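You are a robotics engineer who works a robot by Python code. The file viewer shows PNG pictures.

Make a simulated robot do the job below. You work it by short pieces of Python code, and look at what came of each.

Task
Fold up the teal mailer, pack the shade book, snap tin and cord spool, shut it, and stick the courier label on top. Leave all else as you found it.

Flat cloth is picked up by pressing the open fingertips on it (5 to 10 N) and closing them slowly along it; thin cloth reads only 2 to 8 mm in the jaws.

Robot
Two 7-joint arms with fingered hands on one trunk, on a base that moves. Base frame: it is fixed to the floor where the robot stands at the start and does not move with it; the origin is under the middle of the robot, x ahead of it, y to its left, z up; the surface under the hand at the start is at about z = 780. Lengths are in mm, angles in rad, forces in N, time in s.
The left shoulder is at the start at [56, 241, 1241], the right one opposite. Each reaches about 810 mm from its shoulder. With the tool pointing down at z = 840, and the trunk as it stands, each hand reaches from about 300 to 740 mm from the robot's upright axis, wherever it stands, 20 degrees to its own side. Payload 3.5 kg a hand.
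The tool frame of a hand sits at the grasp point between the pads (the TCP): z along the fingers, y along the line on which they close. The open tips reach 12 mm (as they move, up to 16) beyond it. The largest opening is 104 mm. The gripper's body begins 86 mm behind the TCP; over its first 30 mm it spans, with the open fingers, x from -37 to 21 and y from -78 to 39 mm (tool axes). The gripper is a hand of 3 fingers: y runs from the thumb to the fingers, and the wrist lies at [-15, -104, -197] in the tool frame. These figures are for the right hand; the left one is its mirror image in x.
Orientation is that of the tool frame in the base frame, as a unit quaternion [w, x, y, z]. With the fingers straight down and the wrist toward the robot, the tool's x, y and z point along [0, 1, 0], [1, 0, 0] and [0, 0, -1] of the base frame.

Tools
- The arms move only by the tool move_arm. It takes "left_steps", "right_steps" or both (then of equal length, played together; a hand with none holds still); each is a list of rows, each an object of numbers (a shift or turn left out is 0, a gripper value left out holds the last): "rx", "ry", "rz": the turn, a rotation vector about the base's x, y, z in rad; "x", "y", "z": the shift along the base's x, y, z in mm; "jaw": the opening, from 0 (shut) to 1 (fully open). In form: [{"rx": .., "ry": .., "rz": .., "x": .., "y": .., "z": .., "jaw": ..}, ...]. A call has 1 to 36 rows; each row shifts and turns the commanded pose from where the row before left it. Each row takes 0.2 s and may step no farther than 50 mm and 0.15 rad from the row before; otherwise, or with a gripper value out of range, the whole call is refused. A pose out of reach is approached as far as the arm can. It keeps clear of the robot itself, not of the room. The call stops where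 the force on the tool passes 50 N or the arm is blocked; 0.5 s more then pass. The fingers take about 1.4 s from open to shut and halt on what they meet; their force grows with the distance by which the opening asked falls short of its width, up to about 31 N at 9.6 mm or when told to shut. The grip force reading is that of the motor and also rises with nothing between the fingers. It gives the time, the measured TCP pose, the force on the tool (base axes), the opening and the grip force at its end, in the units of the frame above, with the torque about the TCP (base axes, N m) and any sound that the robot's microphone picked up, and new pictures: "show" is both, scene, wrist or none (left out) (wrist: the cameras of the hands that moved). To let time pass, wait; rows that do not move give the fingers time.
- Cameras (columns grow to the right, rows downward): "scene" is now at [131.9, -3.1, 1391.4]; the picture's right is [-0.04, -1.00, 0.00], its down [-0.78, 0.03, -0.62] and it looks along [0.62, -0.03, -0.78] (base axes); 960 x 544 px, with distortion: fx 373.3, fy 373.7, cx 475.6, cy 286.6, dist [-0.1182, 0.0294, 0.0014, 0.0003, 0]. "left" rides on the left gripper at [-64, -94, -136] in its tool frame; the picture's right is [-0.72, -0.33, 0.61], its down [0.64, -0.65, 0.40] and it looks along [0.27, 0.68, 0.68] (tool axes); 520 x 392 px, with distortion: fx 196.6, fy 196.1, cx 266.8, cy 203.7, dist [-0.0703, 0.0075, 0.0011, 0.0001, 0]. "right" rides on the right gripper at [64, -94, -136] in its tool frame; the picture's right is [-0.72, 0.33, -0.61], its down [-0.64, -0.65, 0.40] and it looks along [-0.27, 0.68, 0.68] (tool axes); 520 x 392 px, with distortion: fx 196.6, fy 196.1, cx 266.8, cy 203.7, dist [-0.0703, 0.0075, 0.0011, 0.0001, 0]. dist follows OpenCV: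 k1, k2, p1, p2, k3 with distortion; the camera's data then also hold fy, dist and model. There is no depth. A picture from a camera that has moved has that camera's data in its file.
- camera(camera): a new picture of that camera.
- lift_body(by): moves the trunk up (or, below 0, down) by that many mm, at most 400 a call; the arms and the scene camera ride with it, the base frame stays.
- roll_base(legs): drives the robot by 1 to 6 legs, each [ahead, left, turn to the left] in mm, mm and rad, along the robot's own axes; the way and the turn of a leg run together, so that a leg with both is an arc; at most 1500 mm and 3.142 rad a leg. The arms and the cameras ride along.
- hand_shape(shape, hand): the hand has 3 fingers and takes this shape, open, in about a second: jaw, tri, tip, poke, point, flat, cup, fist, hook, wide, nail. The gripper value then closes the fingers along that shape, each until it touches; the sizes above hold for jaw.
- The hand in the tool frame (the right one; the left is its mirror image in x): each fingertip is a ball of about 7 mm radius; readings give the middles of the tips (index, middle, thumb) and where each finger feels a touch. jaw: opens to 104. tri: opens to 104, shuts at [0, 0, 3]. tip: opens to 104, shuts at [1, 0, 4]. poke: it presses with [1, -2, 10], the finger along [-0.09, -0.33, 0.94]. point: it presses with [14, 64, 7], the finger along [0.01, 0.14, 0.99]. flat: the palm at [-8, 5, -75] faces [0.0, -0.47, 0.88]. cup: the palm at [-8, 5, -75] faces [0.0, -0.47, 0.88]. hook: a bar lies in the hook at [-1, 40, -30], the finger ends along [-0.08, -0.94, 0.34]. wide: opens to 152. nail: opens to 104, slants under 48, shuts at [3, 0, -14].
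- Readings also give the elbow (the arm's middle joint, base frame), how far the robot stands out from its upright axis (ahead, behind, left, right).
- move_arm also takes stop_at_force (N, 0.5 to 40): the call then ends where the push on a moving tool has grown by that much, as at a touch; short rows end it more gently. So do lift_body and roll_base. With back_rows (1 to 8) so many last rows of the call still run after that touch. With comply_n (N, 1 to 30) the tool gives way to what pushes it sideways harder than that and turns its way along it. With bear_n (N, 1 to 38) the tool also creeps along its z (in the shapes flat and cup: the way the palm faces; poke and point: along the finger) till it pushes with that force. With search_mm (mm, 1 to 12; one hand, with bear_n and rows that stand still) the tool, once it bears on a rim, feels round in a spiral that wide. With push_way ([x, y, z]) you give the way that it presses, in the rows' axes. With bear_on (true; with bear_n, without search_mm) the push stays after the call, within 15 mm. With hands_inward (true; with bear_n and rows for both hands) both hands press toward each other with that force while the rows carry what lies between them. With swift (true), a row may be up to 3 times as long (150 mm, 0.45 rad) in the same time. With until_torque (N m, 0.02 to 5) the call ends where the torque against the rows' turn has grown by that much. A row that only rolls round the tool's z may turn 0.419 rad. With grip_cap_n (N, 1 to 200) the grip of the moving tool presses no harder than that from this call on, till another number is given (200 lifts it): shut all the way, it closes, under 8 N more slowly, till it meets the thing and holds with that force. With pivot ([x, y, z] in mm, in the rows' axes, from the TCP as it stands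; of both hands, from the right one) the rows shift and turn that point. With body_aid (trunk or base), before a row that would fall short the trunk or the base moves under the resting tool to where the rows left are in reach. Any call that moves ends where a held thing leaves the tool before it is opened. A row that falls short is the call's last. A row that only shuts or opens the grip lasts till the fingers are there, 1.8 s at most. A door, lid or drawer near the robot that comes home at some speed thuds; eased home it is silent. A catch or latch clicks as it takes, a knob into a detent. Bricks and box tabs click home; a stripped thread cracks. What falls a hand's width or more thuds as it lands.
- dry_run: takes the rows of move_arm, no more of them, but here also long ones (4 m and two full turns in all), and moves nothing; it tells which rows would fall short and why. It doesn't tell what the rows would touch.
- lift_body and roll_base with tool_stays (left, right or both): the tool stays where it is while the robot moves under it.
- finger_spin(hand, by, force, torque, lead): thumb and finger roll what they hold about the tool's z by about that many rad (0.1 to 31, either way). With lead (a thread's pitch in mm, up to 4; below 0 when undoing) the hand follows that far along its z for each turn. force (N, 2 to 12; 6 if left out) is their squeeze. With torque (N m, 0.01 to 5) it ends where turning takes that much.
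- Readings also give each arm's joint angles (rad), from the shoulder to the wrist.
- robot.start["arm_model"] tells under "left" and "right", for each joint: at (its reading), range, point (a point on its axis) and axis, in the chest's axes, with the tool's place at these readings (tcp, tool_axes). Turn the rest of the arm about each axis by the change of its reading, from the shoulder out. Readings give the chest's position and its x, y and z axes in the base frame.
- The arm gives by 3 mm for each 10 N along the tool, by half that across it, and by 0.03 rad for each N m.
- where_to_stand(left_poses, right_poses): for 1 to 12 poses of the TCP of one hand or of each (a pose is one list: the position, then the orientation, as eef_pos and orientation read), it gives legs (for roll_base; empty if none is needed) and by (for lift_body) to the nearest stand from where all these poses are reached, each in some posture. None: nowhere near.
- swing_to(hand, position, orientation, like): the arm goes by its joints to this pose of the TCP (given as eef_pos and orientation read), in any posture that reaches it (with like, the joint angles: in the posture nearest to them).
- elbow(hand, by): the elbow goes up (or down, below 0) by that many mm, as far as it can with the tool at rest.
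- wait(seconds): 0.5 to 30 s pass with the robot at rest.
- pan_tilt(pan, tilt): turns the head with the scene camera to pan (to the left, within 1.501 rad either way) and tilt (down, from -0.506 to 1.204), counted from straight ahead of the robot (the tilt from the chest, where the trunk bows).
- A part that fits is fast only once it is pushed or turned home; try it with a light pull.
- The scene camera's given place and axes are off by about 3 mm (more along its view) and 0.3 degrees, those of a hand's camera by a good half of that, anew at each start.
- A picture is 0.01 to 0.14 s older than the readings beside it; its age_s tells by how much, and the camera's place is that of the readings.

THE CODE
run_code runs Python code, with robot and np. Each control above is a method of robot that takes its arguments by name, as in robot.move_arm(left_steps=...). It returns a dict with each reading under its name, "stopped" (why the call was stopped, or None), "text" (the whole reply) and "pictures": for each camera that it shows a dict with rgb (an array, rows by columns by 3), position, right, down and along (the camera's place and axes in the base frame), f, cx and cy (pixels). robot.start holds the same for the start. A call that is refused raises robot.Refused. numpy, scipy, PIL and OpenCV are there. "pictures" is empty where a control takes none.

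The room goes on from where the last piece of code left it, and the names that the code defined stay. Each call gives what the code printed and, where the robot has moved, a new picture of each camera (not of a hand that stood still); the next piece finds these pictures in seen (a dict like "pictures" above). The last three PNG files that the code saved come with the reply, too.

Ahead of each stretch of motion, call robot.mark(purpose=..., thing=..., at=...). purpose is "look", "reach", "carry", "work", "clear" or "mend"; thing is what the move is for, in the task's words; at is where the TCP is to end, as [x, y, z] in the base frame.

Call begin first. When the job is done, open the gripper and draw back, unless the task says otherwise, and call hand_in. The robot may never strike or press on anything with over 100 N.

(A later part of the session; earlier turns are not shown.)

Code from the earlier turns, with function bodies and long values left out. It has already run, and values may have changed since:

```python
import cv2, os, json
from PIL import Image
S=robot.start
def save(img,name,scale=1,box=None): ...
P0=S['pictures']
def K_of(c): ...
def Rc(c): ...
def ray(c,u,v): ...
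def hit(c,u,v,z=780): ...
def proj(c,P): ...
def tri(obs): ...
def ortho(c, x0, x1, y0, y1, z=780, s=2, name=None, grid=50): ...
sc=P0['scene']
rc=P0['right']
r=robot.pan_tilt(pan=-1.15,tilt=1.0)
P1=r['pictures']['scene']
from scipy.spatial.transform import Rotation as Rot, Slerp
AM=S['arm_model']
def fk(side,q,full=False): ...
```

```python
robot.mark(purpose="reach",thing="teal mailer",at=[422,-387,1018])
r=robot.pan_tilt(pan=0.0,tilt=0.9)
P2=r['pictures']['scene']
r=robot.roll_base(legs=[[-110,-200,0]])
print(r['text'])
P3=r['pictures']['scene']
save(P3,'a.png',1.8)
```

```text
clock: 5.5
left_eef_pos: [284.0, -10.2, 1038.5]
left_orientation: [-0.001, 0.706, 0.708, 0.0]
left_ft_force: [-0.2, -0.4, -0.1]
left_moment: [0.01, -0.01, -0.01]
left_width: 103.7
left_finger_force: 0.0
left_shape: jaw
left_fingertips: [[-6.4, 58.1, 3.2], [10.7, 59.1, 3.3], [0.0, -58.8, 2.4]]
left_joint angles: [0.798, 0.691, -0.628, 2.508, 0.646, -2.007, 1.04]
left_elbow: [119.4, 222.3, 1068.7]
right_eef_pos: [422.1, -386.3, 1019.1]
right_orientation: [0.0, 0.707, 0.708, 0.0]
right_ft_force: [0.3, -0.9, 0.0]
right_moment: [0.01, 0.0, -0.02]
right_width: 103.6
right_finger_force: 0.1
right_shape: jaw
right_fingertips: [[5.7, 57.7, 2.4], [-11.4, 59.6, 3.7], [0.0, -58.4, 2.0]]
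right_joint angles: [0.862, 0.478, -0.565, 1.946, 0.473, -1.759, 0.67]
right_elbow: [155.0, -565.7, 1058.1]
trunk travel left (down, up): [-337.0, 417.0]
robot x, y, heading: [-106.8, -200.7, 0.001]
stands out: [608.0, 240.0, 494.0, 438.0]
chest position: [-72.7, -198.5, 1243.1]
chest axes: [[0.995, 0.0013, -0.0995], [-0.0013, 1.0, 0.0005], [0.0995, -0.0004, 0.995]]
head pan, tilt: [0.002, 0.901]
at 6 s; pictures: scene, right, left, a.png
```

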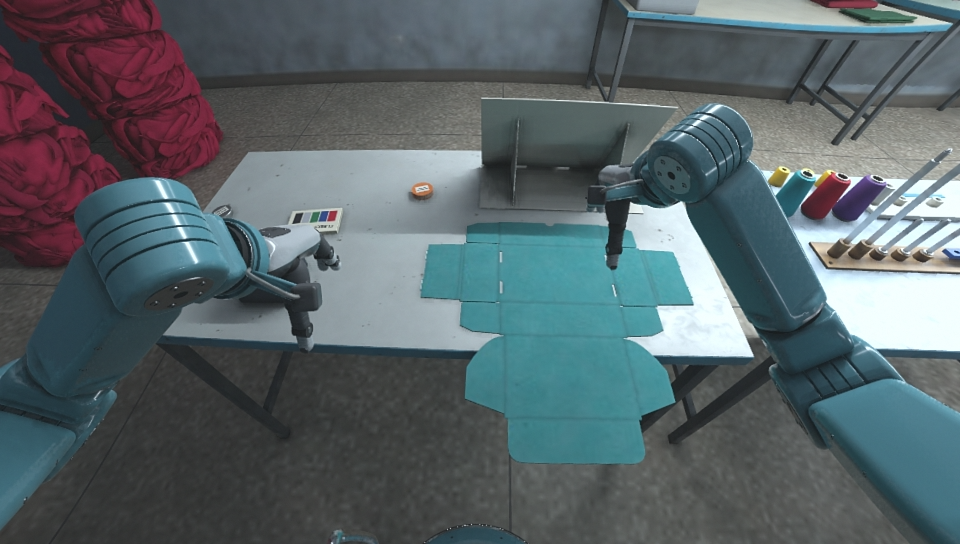

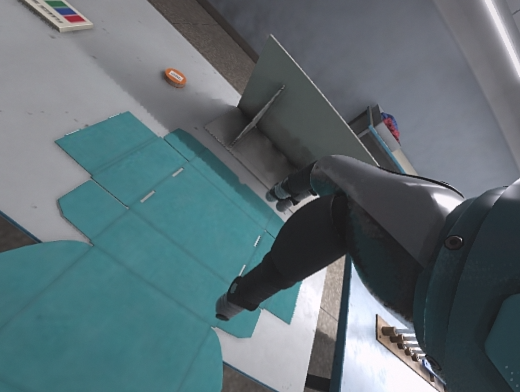

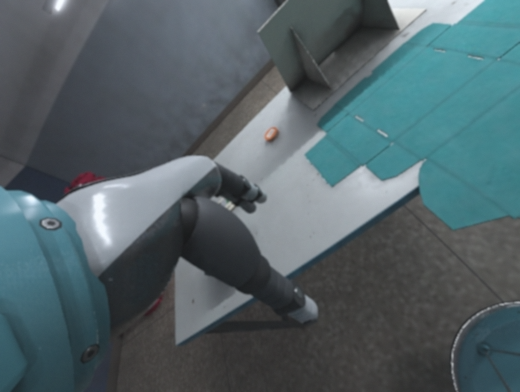

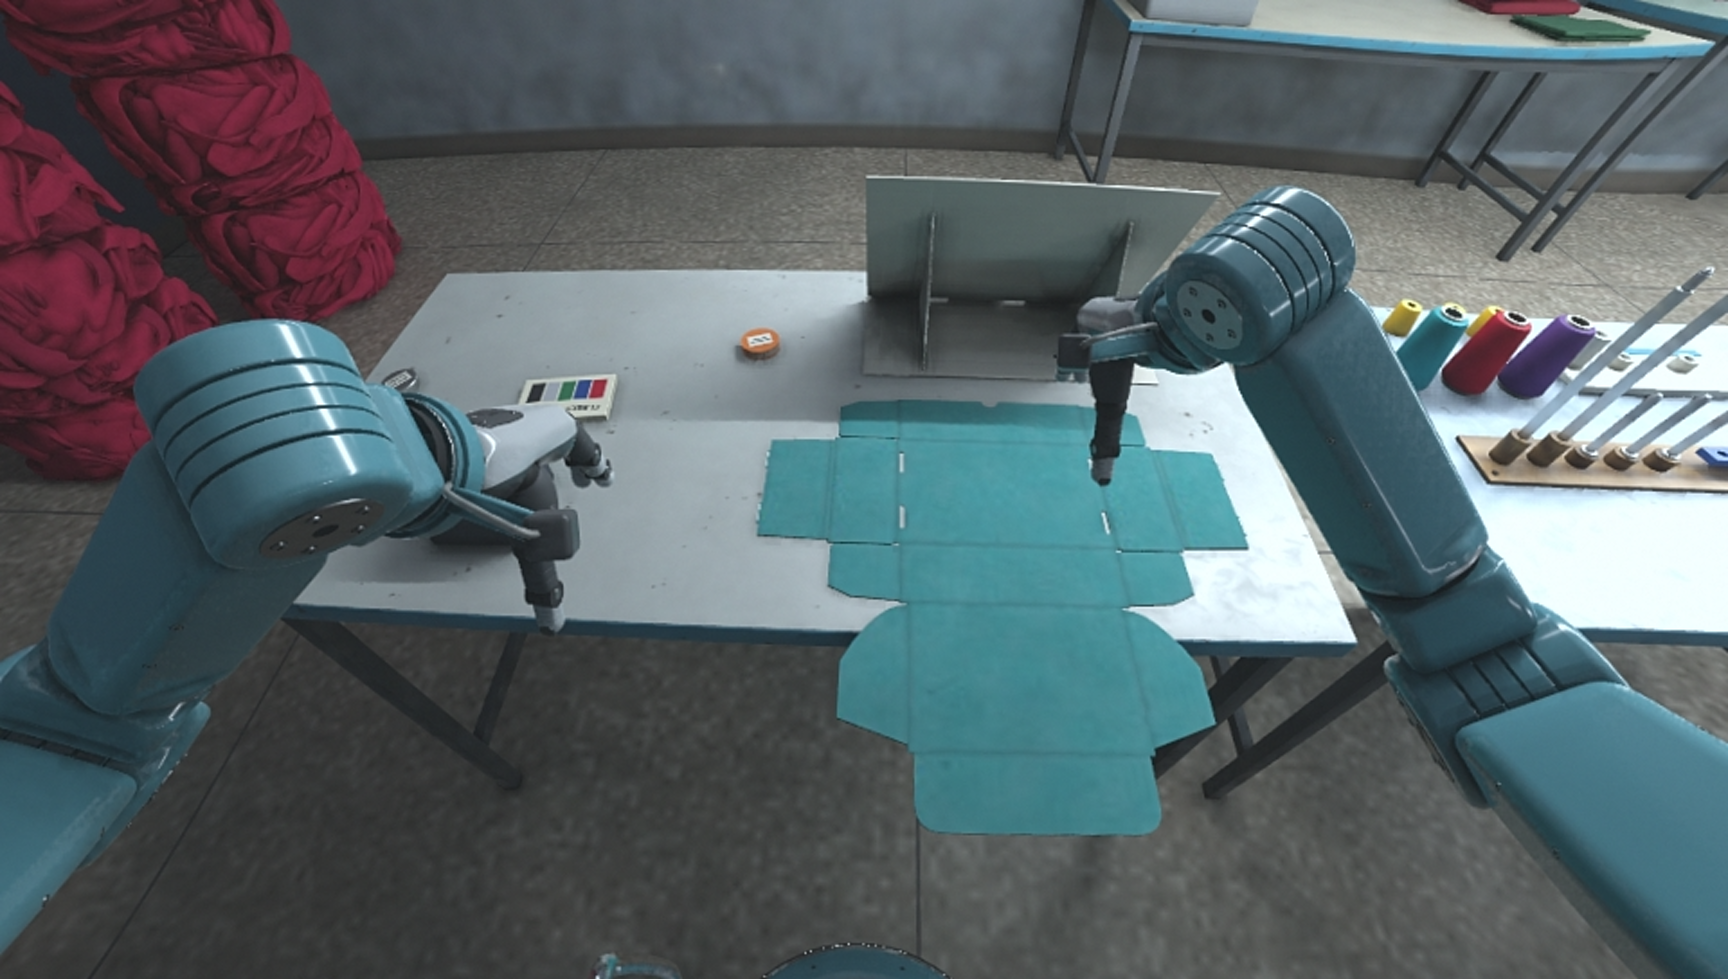

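```python
# average several still pictures to cut grain
def still(name,n=4):
    cs=[robot.camera(camera=name)['pictures'][name] for i in range(n)]
    c=dict(cs[0]); c['rgb']=np.mean([x['rgb'].astype(float) for x in cs],0).round().astype('u1'); return c
P3=still('scene',5)
im=ortho(P3,130,780,-700,-50,782,2.5,None,grid=0)
g=im.astype(float); 
Image.fromarray(np.clip((g-np.array([30,90,90]))*2.2,0,255).astype('u1')).save('a.png')
save(P3,'b.png',5,(190,180,380,370))
save(P3,'c.png',5,(560,130,730,290))
print('tin',hit(P3,222,210,800))
```

```text
tin [745.4 462.9 800. ]
at 6 s; pictures: a.png, b.png, c.png
```

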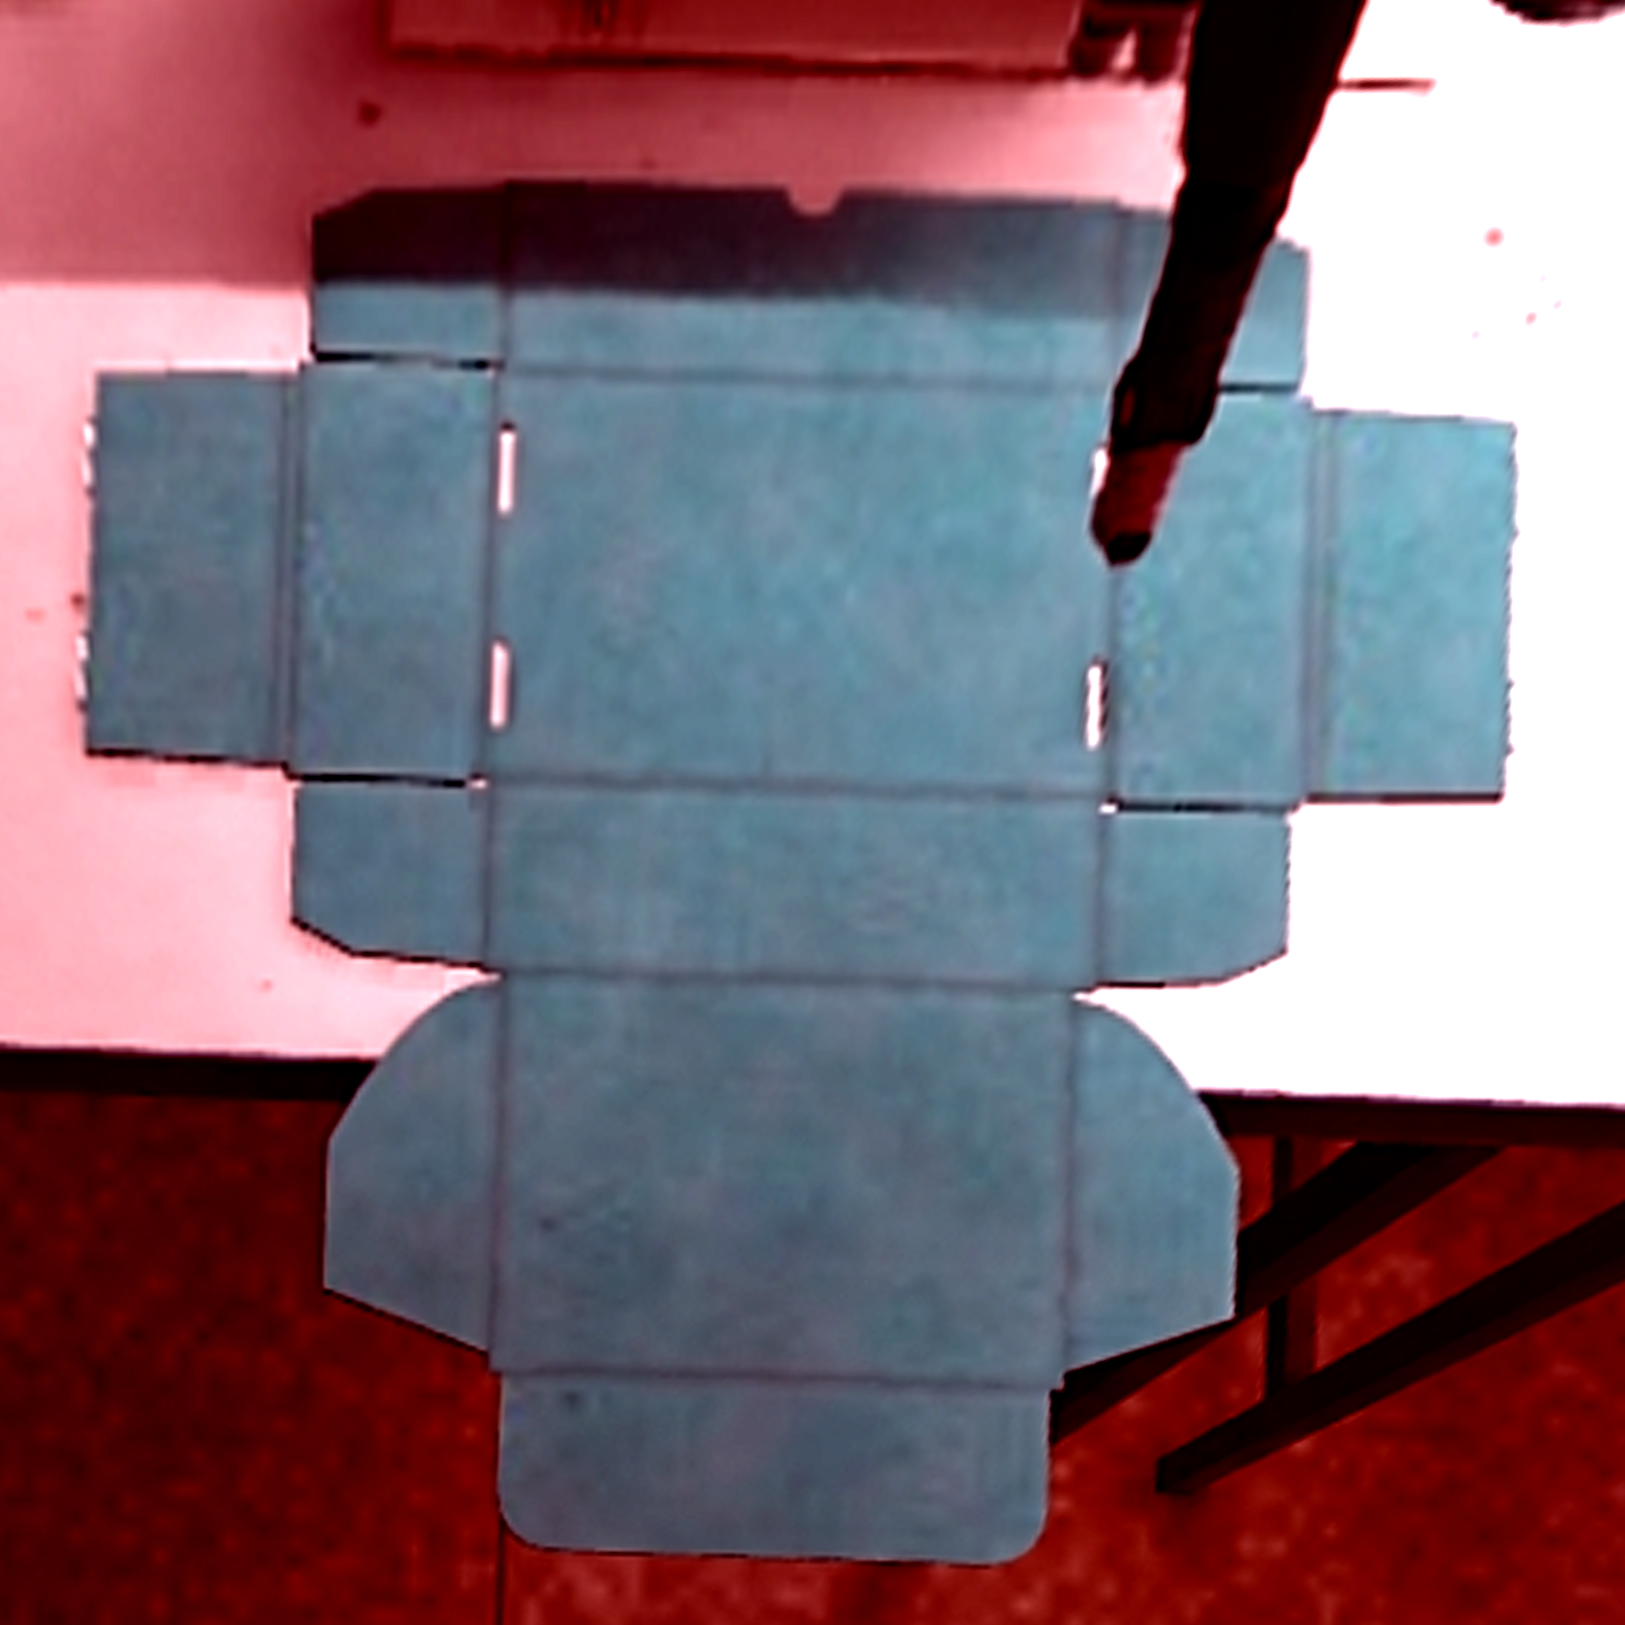

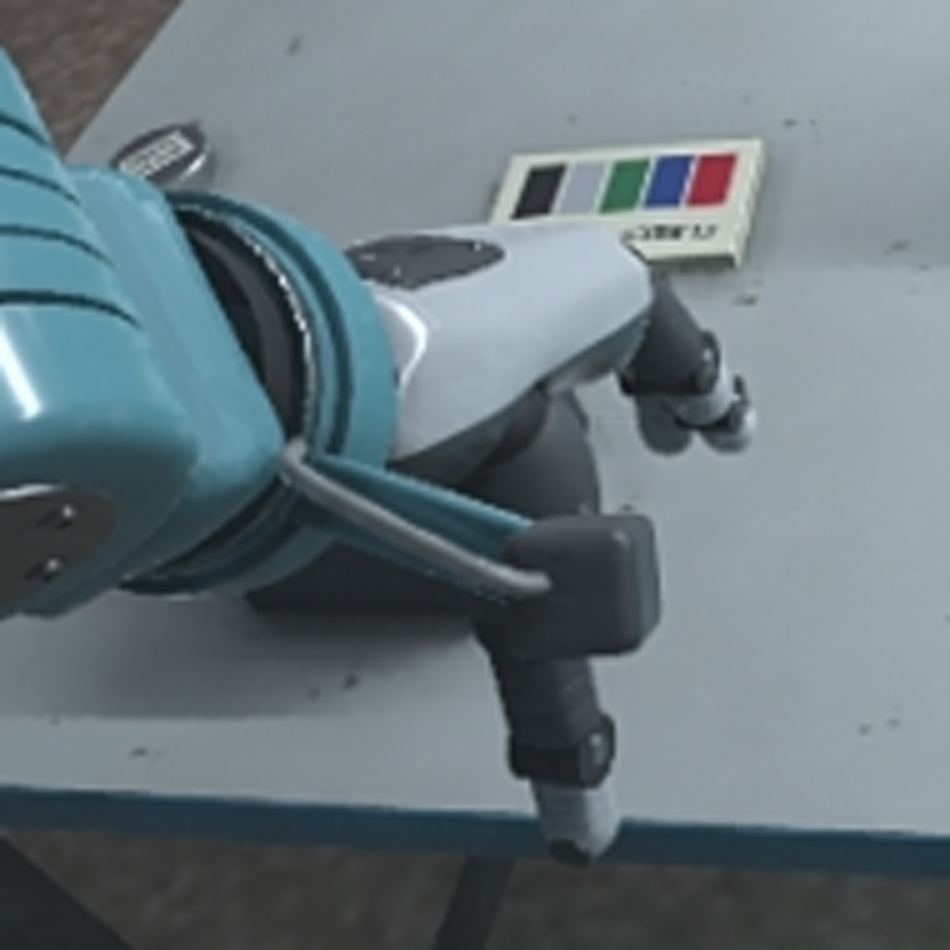

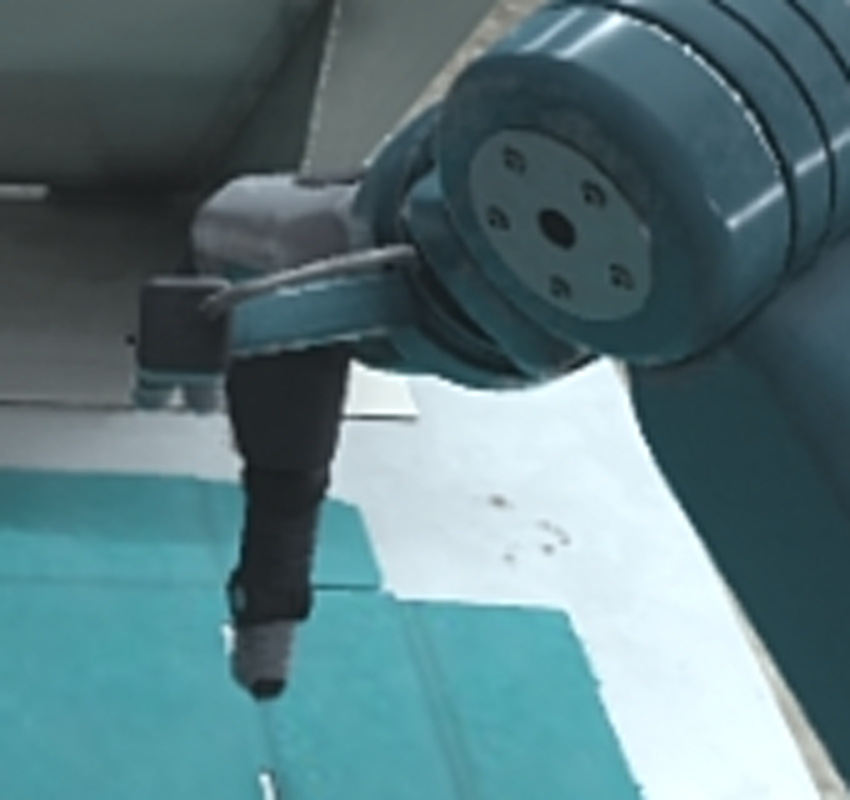

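```python
def quat2R(q): return Rot.from_quat([q[1],q[2],q[3],q[0]]).as_matrix()
def R2quat(R):
    q=Rot.from_matrix(R).as_quat(); return [float(q[3]),float(q[0]),float(q[1]),float(q[2])]
ST=r
def pose(side,st=None):
    st=st or ST
    return np.array(st[side+'_eef_pos'],float),quat2R(st[side+'_orientation'])
def planeview(c,o,ex,ey,a0,a1,b0,b1,s=3,name=None,grid=20):
    # picture right = ex (a), picture down = ey (b)
    A,B=np.meshgrid(np.arange(a0,a1,1/s),np.arange(b0,b1,1/s))
    P=np.array(o)+A.reshape(-1,1)*np.array(ex)+B.reshape(-1,1)*np.array(ey)
    q=(P-np.array(c['position']))@Rc(c).T
    a=q[:,0]/q[:,2];b=q[:,1]/q[:,2];r2=a*a+b*b;k=c['dist']
    f=1+k[0]*r2+k[1]*r2*r2
    u=(a*f+2*k[2]*a*b+k[3]*(r2+2*a*a))*c['f']+c['cx']; v=(b*f+k[2]*(r2+2*b*b)+2*k[3]*a*b)*c['fy']+c['cy']
    u[q[:,2]<1]=-1
    im=cv2.remap(c['rgb'],u.reshape(A.shape).astype('f4'),v.reshape(A.shape).astype('f4'),cv2.INTER_CUBIC)
    if grid:
        ov=im.copy()
        for x in np.arange(np.ceil(a0/grid)*grid,a1,grid):
            r_=int((x-a0)*s); cv2.line(ov,(r_,0),(r_,im.shape[0]),(255,255,0),1)
            for I in (im,ov): cv2.putText(I,str(int(x)),(r_+2,12),0,0.45,(255,0,0),1)
        for y in np.arange(np.ceil(b0/grid)*grid,b1,grid):
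            r_=int((y-b0)*s); cv2.line(ov,(0,r_),(im.shape[1],r_),(255,255,0),1)
            for I in (im,ov): cv2.putText(I,str(int(y)),(2,r_-2),0,0.45,(255,0,0),1)
        im=cv2.addWeighted(im,0.7,ov,0.3,0)
    if name: Image.fromarray(im).save(name)
    return im
def gam(c,g=0.6):
    c=dict(c); c['rgb']=(255*(c['rgb']/255.)**g).astype('u1'); return c
pL,RL=pose('left'); pR,RR=pose('right')
cR=still('right',3); cL=still('left',3)
planeview(gam(cR),pR,RR[:,1],RR[:,2],-120,120,-180,40,4,'a.png')
planeview(gam(P3),pL,RL[:,1],RL[:,2],-200,120,-280,40,3.5,'b.png')

# ---- mailer model: u to the front wall, v to the left of u, w up
T=2.8
def rect(a0,a1,b0,b1): return [(a0,b0),(a1,b0),(a1,b1),(a0,b1)]
PAN={'base':(None,None,None,rect(-82,82,-125.5,125.5)),
 'front':('base',(82,0),(0,-1),rect(82,156.5,-122,122)),
 'back':('base',(-82,0),(0,1),rect(-159.6,-82,-122,122)),
 'lid':('back',(-159.6,0),(0,1),rect(-319,-159.6,-114,114)),
 'tuck':('lid',(-319,0),(0,1),[(-319,-109.5),(-372,-109.5),(-385,-104),(-390,-92),(-390,92),(-385,104),(-372,109.5),(-319,109.5)])}
for sg,n in ((1,'P'),(-1,'M')):
    PAN['fear'+n]=('front',(0,122*sg),(sg,0),[(85,122*sg),(85,199*sg),(140,199*sg),(151,176*sg),(154,122*sg)])
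    PAN['bear'+n]=('back',(0,122*sg),(sg,0),[(-85,122*sg),(-85,199*sg),(-141,199*sg),(-152,176*sg),(-157,122*sg)])
    PAN['out'+n]=('base',(0,125.5*sg),(sg,0),rect(-82,82,125.5*sg,203.5*sg))
    PAN['top'+n]=('out'+n,(0,203.5*sg),(sg,0),rect(-78,78,203.5*sg,210*sg))
    PAN['inn'+n]=('top'+n,(0,210*sg),(sg,0),[(-78,210*sg),(78,210*sg),(76,284*sg),(-76,284*sg)])
    PAN['dust'+n]=('lid',(0,114*sg),(sg,0),[(-163,114*sg),(-168,131*sg),(-187,154*sg),(-208,170*sg),(-230,182*sg),(-288,182*sg),(-311,114*sg)])
def boxT(B):
    # B: dict x,y,yaw(deg),z, hinge angles (deg) by panel name
    R0=Rot.from_euler('z',B['yaw'],degrees=True).as_matrix()
    if 'tilt' in B: R0=R0@Rot.from_rotvec(np.radians(B['tilt'])).as_matrix()
    out={'base':(R0,np.array([B['x'],B['y'],B.get('z',781.4)]))}
    for n,(par,p,a,poly) in PAN.items():
        if par is None: continue
        Rp,tp=out[par]; p3=np.array([*p,0.]); Ri=Rot.from_rotvec(np.array([*a,0.])*np.radians(B.get(n,0))).as_matrix()
        out[n]=(Rp@Ri,tp+Rp@(p3-Ri@p3))
    return out
def boxpolys(B):
    o=boxT(B); return {n:np.array([o[n][0]@np.array([*p,0.])+o[n][1] for p in PAN[n][3]]) for n in PAN}
def bp(B,n,u,v,w=0):
    R_,t_=boxT(B)[n]; return R_@np.array([u,v,w],float)+t_
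def overlay(c,B,name,scale=3,box=None,extra=None,only=None):
    img=c['rgb']; x0=y0=0
    if box: x0,y0,x1,y1=box; img=img[y0:y1,x0:x1]
    im=cv2.resize(np.ascontiguousarray(img),None,fx=scale,fy=scale,interpolation=cv2.INTER_CUBIC)
    polys=[p for n,p in boxpolys(B).items() if only is None or n in only] if B else []
    for p in polys+(extra or []):
        p=np.array(p)
        pts=np.concatenate([np.linspace(p[i],p[(i+1)%len(p)],8) for i in range(len(p))])
        if (((pts-c['position'])@c['along'])<10).any(): continue
        uv=(proj(c,pts)-[x0,y0]+0.5)*scale-0.5
        cv2.polylines(im,[np.clip(uv*16,-1e6,1e6).astype(np.int32)],True,(255,40,40),1,cv2.LINE_AA,4)
    Image.fromarray(im).save(name)
BA=dict(x=546.9,y=-371.2,yaw=-1.8)
overlay(P3,BA,'c.png',4,(400,200,720,480))
```

```text
at 6 s; pictures: a.png, b.png, c.png
```

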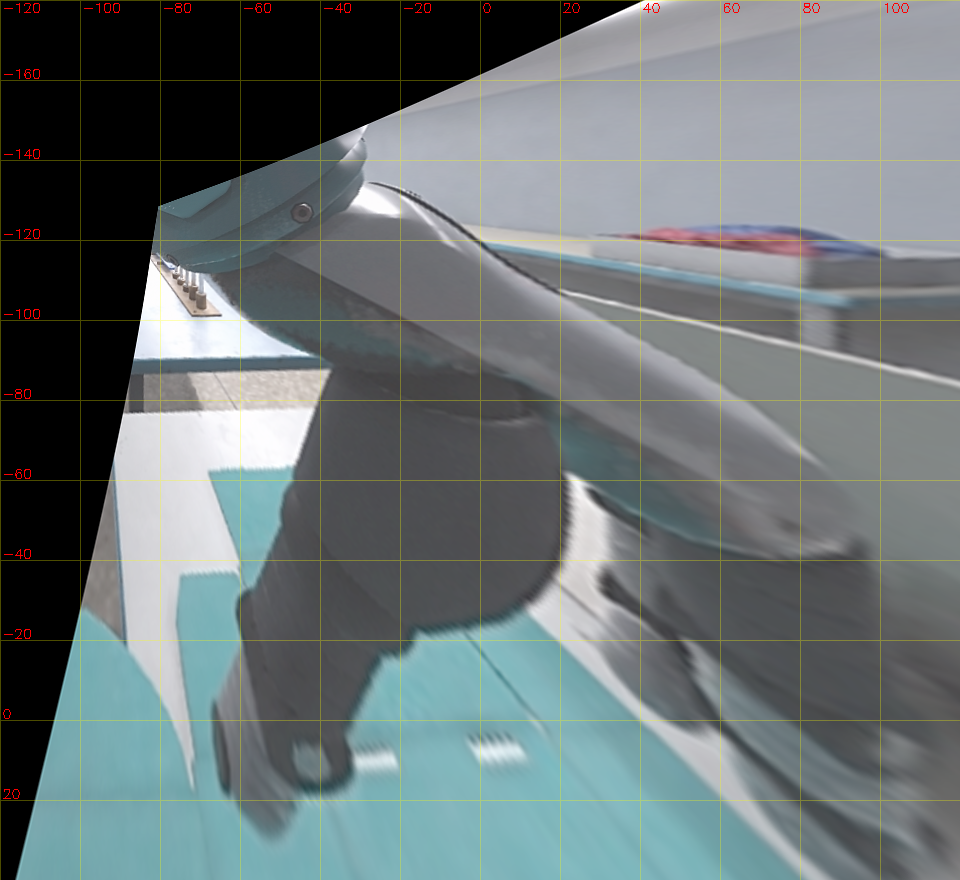

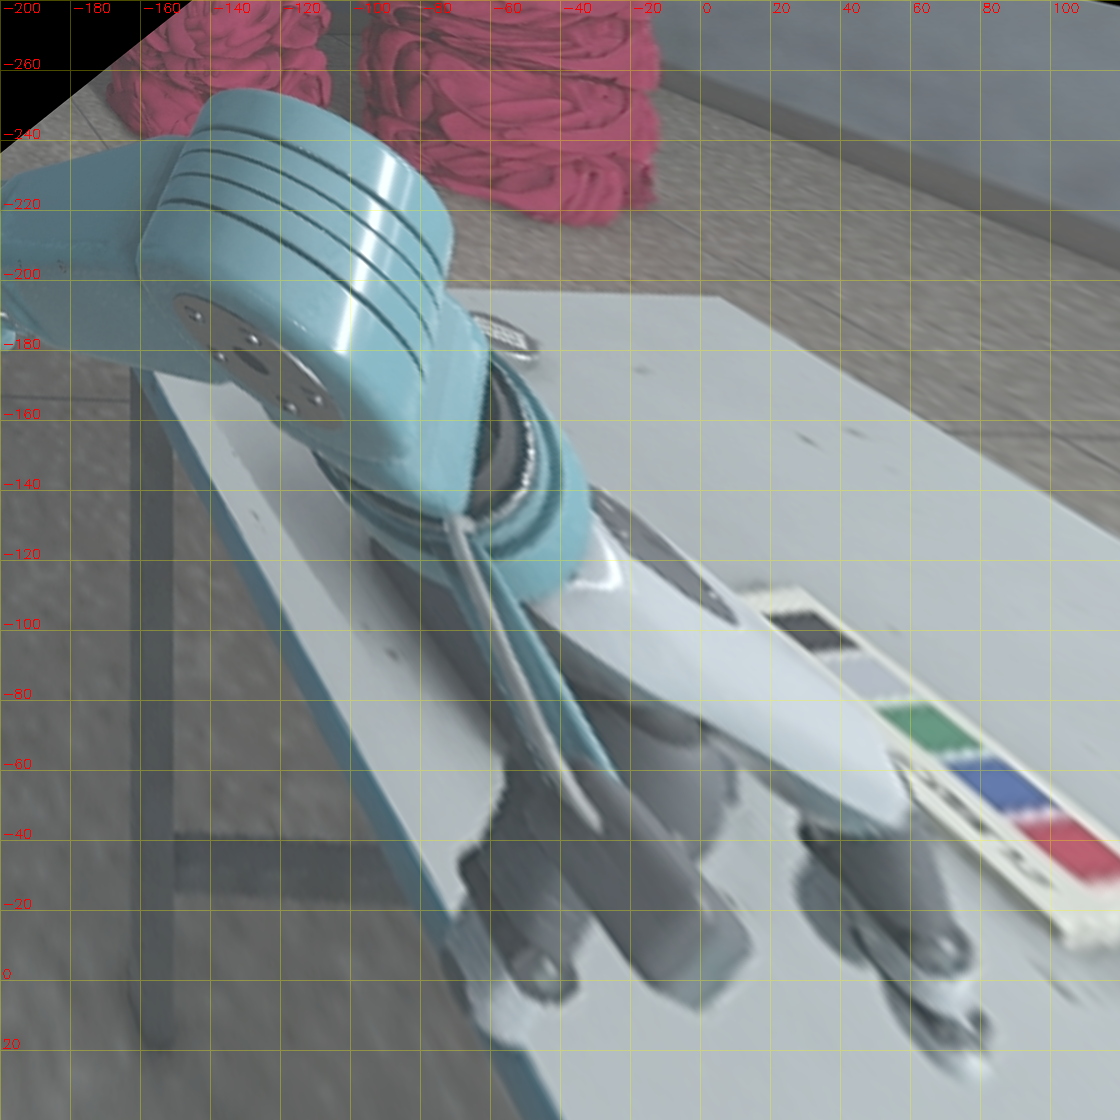

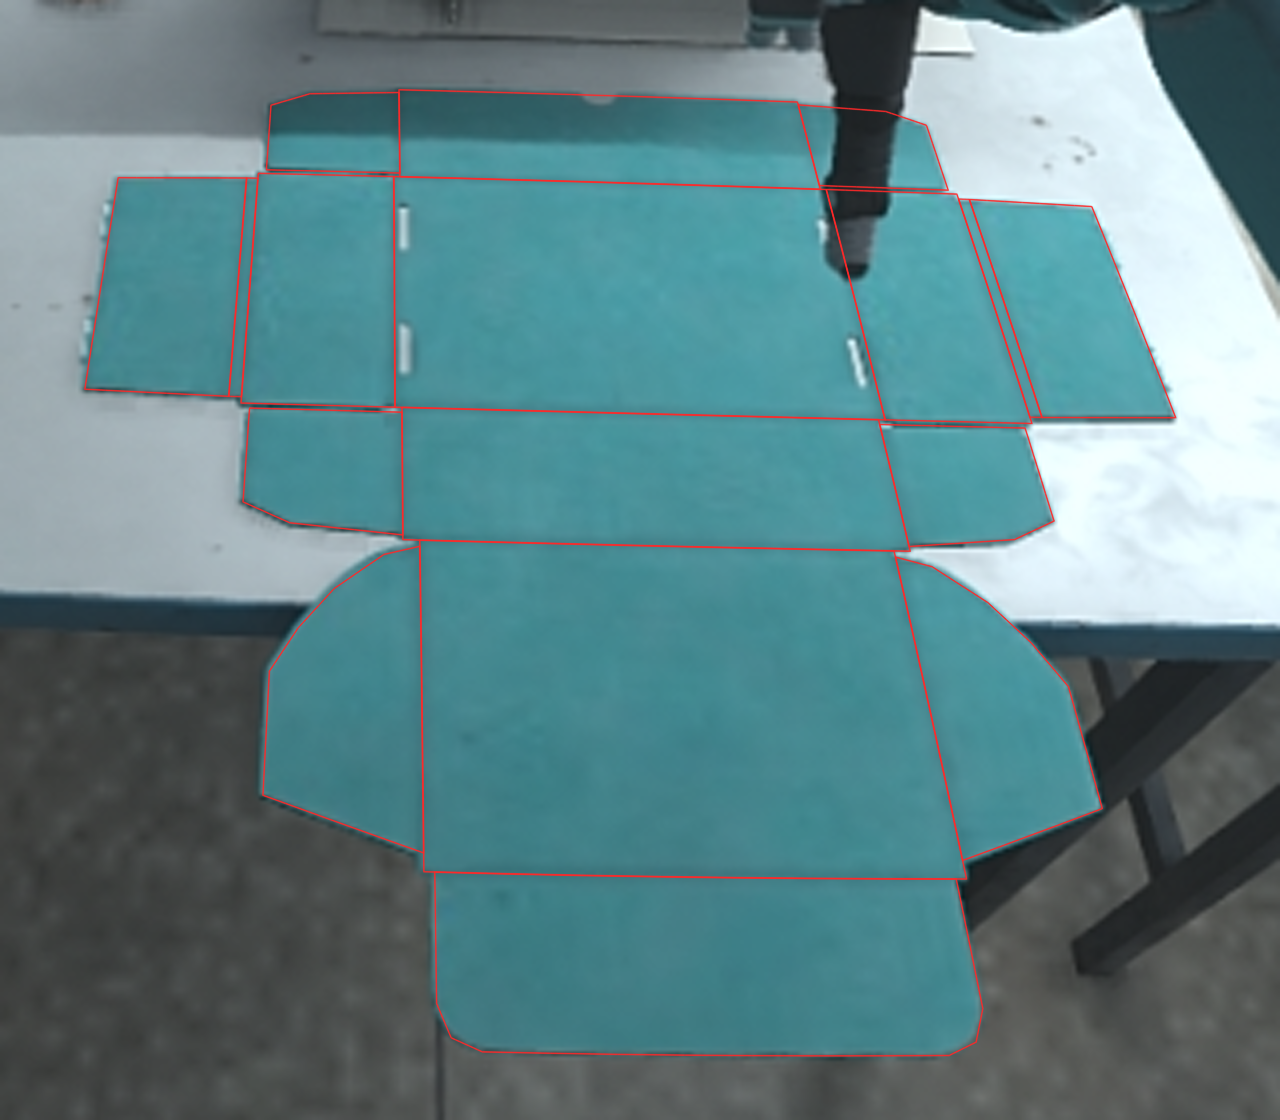

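```python
from scipy.interpolate import PchipInterpolator
RD=np.array([[0,1,0],[1,0,0],[0,0,-1.]]).T   # fingers down, wrist toward the robot
def ori(yaw=0,pitch=0,roll=0):
    # yaw: heading of tool y (deg); pitch>0: fingers point forward along that heading; roll about the heading
    return (Rot.from_euler('z',yaw,degrees=True)*Rot.from_euler('x',roll,degrees=True)*Rot.from_euler('y',-pitch,degrees=True)).as_matrix()@RD
def ang(Ra,Rb): return np.linalg.norm(Rot.from_matrix(Rb@Ra.T).as_rotvec())
def spline(wps,n=None,step=40,rstep=0.12,ease=True):
    # wps: list of (p,R[,jaw]) with the start first -> list of poses, start included
    P=np.array([w[0] for w in wps],float); Rs=[w[1] for w in wps]
    d=[max(np.linalg.norm(P[i+1]-P[i])/step,ang(Rs[i],Rs[i+1])/rstep,1e-3) for i in range(len(P)-1)]
    s=np.r_[0,np.cumsum(d)]
    if n is None: n=max(1,int(np.ceil(s[-1]*(1.12 if ease else 1)+(0.8 if ease else 0))))
    t=np.linspace(0,1,n+1)
    if ease and n>2:
        v=np.minimum(1,np.minimum((np.arange(n)+1)/2.0,(n-np.arange(n))/2.0)); t=np.r_[0,np.cumsum(v)]/v.sum()
    ss=np.clip(t*s[-1],0,s[-1])
    PP=PchipInterpolator(s,P)(ss) if len(P)>2 else P[0]+np.outer(ss/s[-1],P[1]-P[0])
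    RR_=Slerp(s,Rot.from_matrix(np.array(Rs)))(ss).as_matrix()
    J=[w[2] if len(w)>2 else None for w in wps]
    if any(j is not None for j in J):
        idx=[i for i,j in enumerate(J) if j is not None]; JJ=np.interp(ss,s[idx],[J[i] for i in idx])
    else: JJ=[None]*len(ss)
    return [(PP[i],RR_[i],JJ[i]) for i in range(len(ss))]
def rows(ps):
    out=[]
    for a,b in zip(ps[:-1],ps[1:]):
        d=np.array(b[0])-np.array(a[0]); w=Rot.from_matrix(b[1]@a[1].T).as_rotvec()
        r_=dict(x=float(d[0]),y=float(d[1]),z=float(d[2]),rx=float(w[0]),ry=float(w[1]),rz=float(w[2]))
        if len(b)>2 and b[2] is not None: r_['jaw']=float(np.clip(b[2],0,1))
        out.append(r_)
    return out
Z0=dict(x=0.)
def brief(r,sides=('left','right')):
    print('t',r['clock'],'stopped:',r['stopped'])
    for s in sides:
        p,R_=pose(s,r); y=R_[:,1]
        print(s,p,'z-axis',np.round(R_[:,2],2).tolist(),'y-axis',np.round(y,2).tolist(),'F',r[s+'_ft_force'],'M',r[s+'_moment'],'w',r[s+'_width'],'g',r[s+'_finger_force'],'q',np.round(r[s+'_joint angles'],2).tolist(),'elbow',r[s+'_elbow'])
    known=('clock','left_eef','right_eef','left_ori','right_ori','left_ft_force:','right_ft_force:','left_moment:','right_moment:','left_width','right_width','left_finger_f','right_finger_f','left_shape','right_shape','left_fingertips','right_fingertips','left_joint','right_joint','left_elbow','right_elbow','trunk travel','robot x','stands out','chest ','head pan')
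    for l in r['text'].split('\n'):
        if not l.startswith(known): print('  >>',l)
LOG=[]
def mv(L=None,R=None,quiet=False,**kw):
    global ST
    a={}
    n=max(len(L or []),len(R or []))
    if L: a['left_steps']=L+[Z0]*(n-len(L))
    if R: a['right_steps']=R+[Z0]*(n-len(R))
    ST=robot.move_arm(**a,**kw); LOG.append(ST['text'])
    if not quiet: brief(ST)
    return ST
def dry(L=None,R=None):
    a={}; n=max(len(L or []),len(R or []))
    if L: a['left_steps']=L+[Z0]*(n-len(L))
    if R: a['right_steps']=R+[Z0]*(n-len(R))
    t=robot.dry_run(**a)['text']; print('DRY:',t[:900]); return t
pA=bp(BA,'base',-40,0); 
app=spline([pose('right'),(np.array([pA[0]-10,pA[1],870]),ori(-1.8)),(np.array([pA[0],pA[1],800]),ori(-1.8))])
BB=dict(x=435,y=-200,yaw=88)
pB=bp(BB,'base',-40,0)
def turnpath(p0,p1,y0,y1,z,n=16,frac=0.68):
    out=[]
    for i in range(n+1):
        t=i/n; e=0.5*(t*t*(3-2*t))+0.5*t; f=min(1,e/frac); f=0.5*f*f*(3-2*f)+0.5*f
        p=p0+(p1-p0)*f; out.append((np.array([p[0],p[1],z]),ori(y0+(y1-y0)*e)))
    return out
tp=turnpath(pA,pB,-1.8,88,800)
dry(R=rows(app)+rows(tp))
```

```text
DRY: every row is in reach
right fingertips at the last pose, as now bent (base frame): [[431.0, -181.0, 796.0], [448.0, -180.0, 795.0], [433.0, -298.0, 797.0]]
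at 6 s; pictures: scene
```

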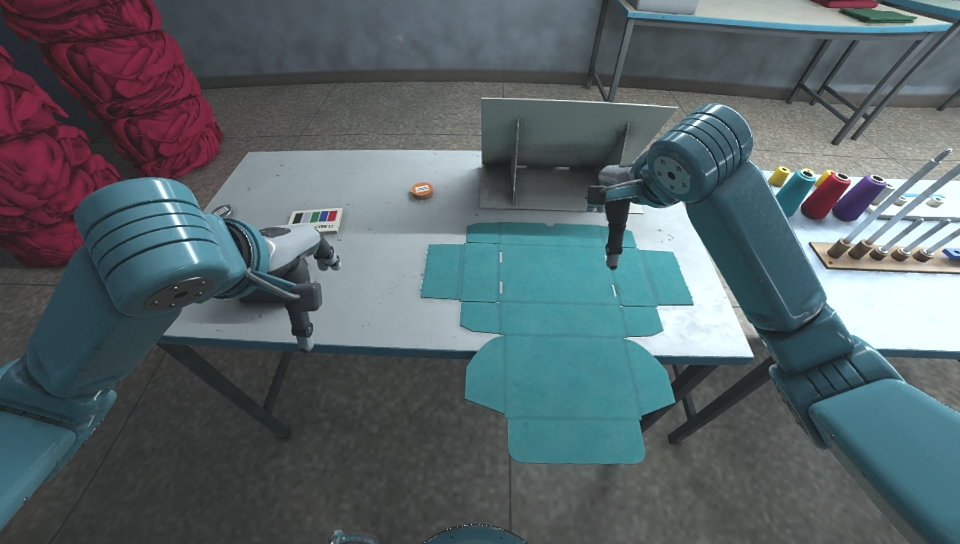

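```python
robot.mark(purpose="reach",thing="teal mailer",at=[float(pA[0]),float(pA[1]),793])
mv(R=rows(app))
mv(R=[Z0]*4,bear_n=10,bear_on=True)
print(ST['right_fingertips'],ST['chest position'],ST['chest axes'])
```

```text
t 7.7 stopped: None
left [ 284.   -10.2 1038.2] z-axis [-0.0, 0.0, -1.0] y-axis [1.0, 0.0, -0.0] F [0.4, 0.7, 0.3] M [0.06, 0.03, 0.0] w 103.7 g 0.0 q [0.8, 0.69, -0.63, 2.51, 0.65, -2.01, 1.04] elbow [121.3, 219.5, 1071.3]
right [ 508.3 -368.8  799.8] z-axis [0.0, -0.0, -1.0] y-axis [1.0, -0.03, 0.0] F [-0.1, -0.3, -0.5] M [-0.01, -0.01, 0.01] w 103.8 g 0.1 q [0.77, 0.25, -0.7, 1.14, 0.22, -1.01, 0.62] elbow [148.7, -493.8, 1018.9]
  >> right joints allow a turn about the tool's z of: [1.047, -1.047]
t 8.7 stopped: None
left [ 283.7  -11.6 1037.6] z-axis [0.0, 0.0, -1.0] y-axis [1.0, 0.0, 0.0] F [0.4, 0.1, -0.1] M [0.0, -0.02, 0.01] w 103.7 g 0.0 q [0.8, 0.69, -0.63, 2.51, 0.65, -2.01, 1.04] elbow [121.3, 219.5, 1071.3]
right [ 509.  -368.9  793.8] z-axis [0.02, -0.0, -1.0] y-axis [1.0, -0.03, 0.02] F [-2.6, -0.8, 8.7] M [-0.12, -0.41, -0.06] w 102.9 g 0.0 q [0.76, 0.24, -0.7, 1.11, 0.2, -0.98, 0.63] elbow [145.4, -491.8, 1018.5]
  >> left_mean force: [0.11, -0.23, 0.01]
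  >> right_mean force: [-0.66, -0.32, 4.08]
  >> right_still pressing with: 10
  >> right_touch: [-, [-8.5, 60.8, 10.6], [-0.7, -59.9, 8.6]]
  >> right joints allow a turn about the tool's z of: [1.047, -1.047]
[[5.7, 57.7, 2.4], [-11.2, 58.4, 2.9], [0.7, -61.0, 1.0]] [-73.6, -199.1, 1242.7] [[0.9951, 0.0013, -0.0988], [-0.0013, 1.0, -0.0001], [0.0988, 0.0002, 0.9951]]
at 9 s; pictures: scene, right
```

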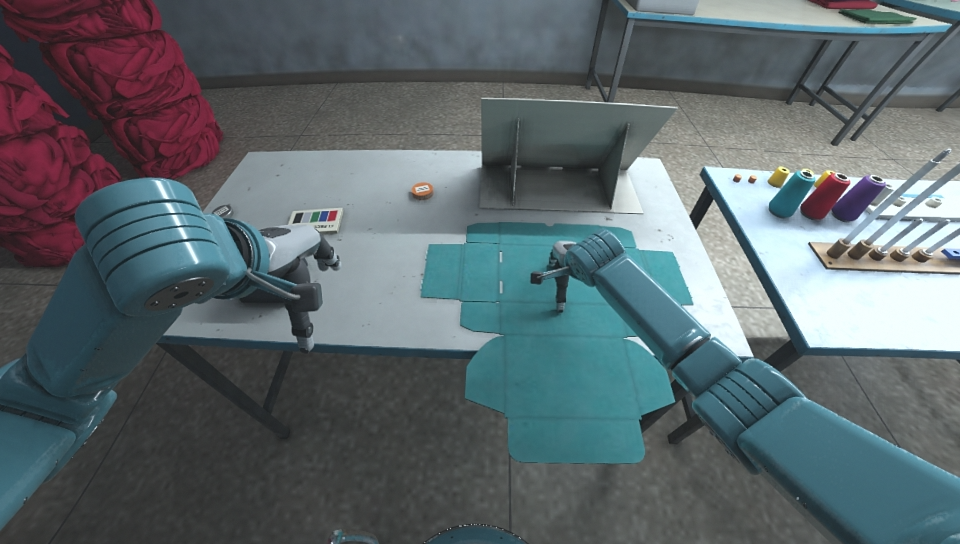

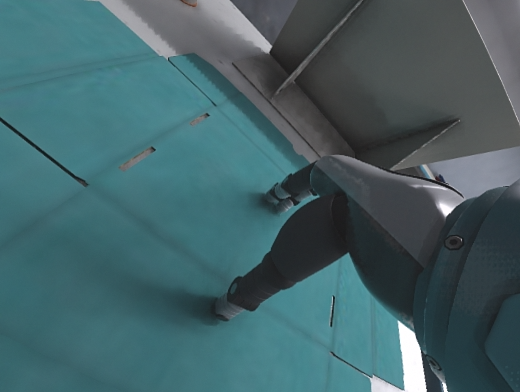

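```python
tp=turnpath(pA,pB,-1.8,88,800)
for i in range(1,len(tp)):
    e=Rot.from_matrix(tp[i][1]@RD.T).as_euler('zyx',degrees=True)[0]
    tp[i]=(tp[i][0],ori(e,1.6))
robot.mark(purpose="work",thing="teal mailer (turn it on the table)",at=[float(pB[0]),float(pB[1]),793])
mv(R=rows(tp[:7]),bear_n=12,bear_on=True)
print(ST['right_fingertips'])
c=still('scene',2)
p,R_=pose('right'); yaw=np.degrees(np.arctan2(R_[1,1],R_[0,1]))
Bn=dict(x=p[0]+40*np.cos(np.radians(yaw)),y=p[1]+40*np.sin(np.radians(yaw)),yaw=yaw,z=783)
print(Bn)
overlay(c,Bn,'a.png',3,(330,170,760,500))
```

```text
t 10.4 stopped: None
left [ 283.8  -11.8 1037.7] z-axis [-0.0, 0.0, -1.0] y-axis [1.0, 0.0, -0.0] F [-0.5, 0.2, -0.3] M [0.0, 0.01, -0.01] w 103.7 g 0.1 q [0.8, 0.69, -0.63, 2.51, 0.65, -2.01, 1.04] elbow [121.3, 219.5, 1071.3]
right [ 475.1 -303.9  791.4] z-axis [0.04, 0.01, -1.0] y-axis [0.87, 0.49, 0.04] F [2.9, -5.2, 13.1] M [-0.09, -0.04, 0.05] w 103.6 g 0.1 q [0.76, 0.3, -0.83, 1.21, 0.58, -0.84, 0.11] elbow [144.3, -508.9, 1021.4]
  >> right_still pressing with: 12
  >> right_touch: [-, [-8.5, 62.6, 10.4], [0.4, -62.5, 5.9]]
  >> right joints allow a turn about the tool's z of: [1.745, -0.873]
[[5.7, 57.7, 2.4], [-11.3, 59.7, 3.8], [-0.2, -63.7, 0.2]]
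{'x': np.float64(510.05673513405657), 'y': np.float64(-284.4570920701811), 'yaw': np.float64(29.08277660813824), 'z': 783}
at 10 s; pictures: scene, right, a.png
```

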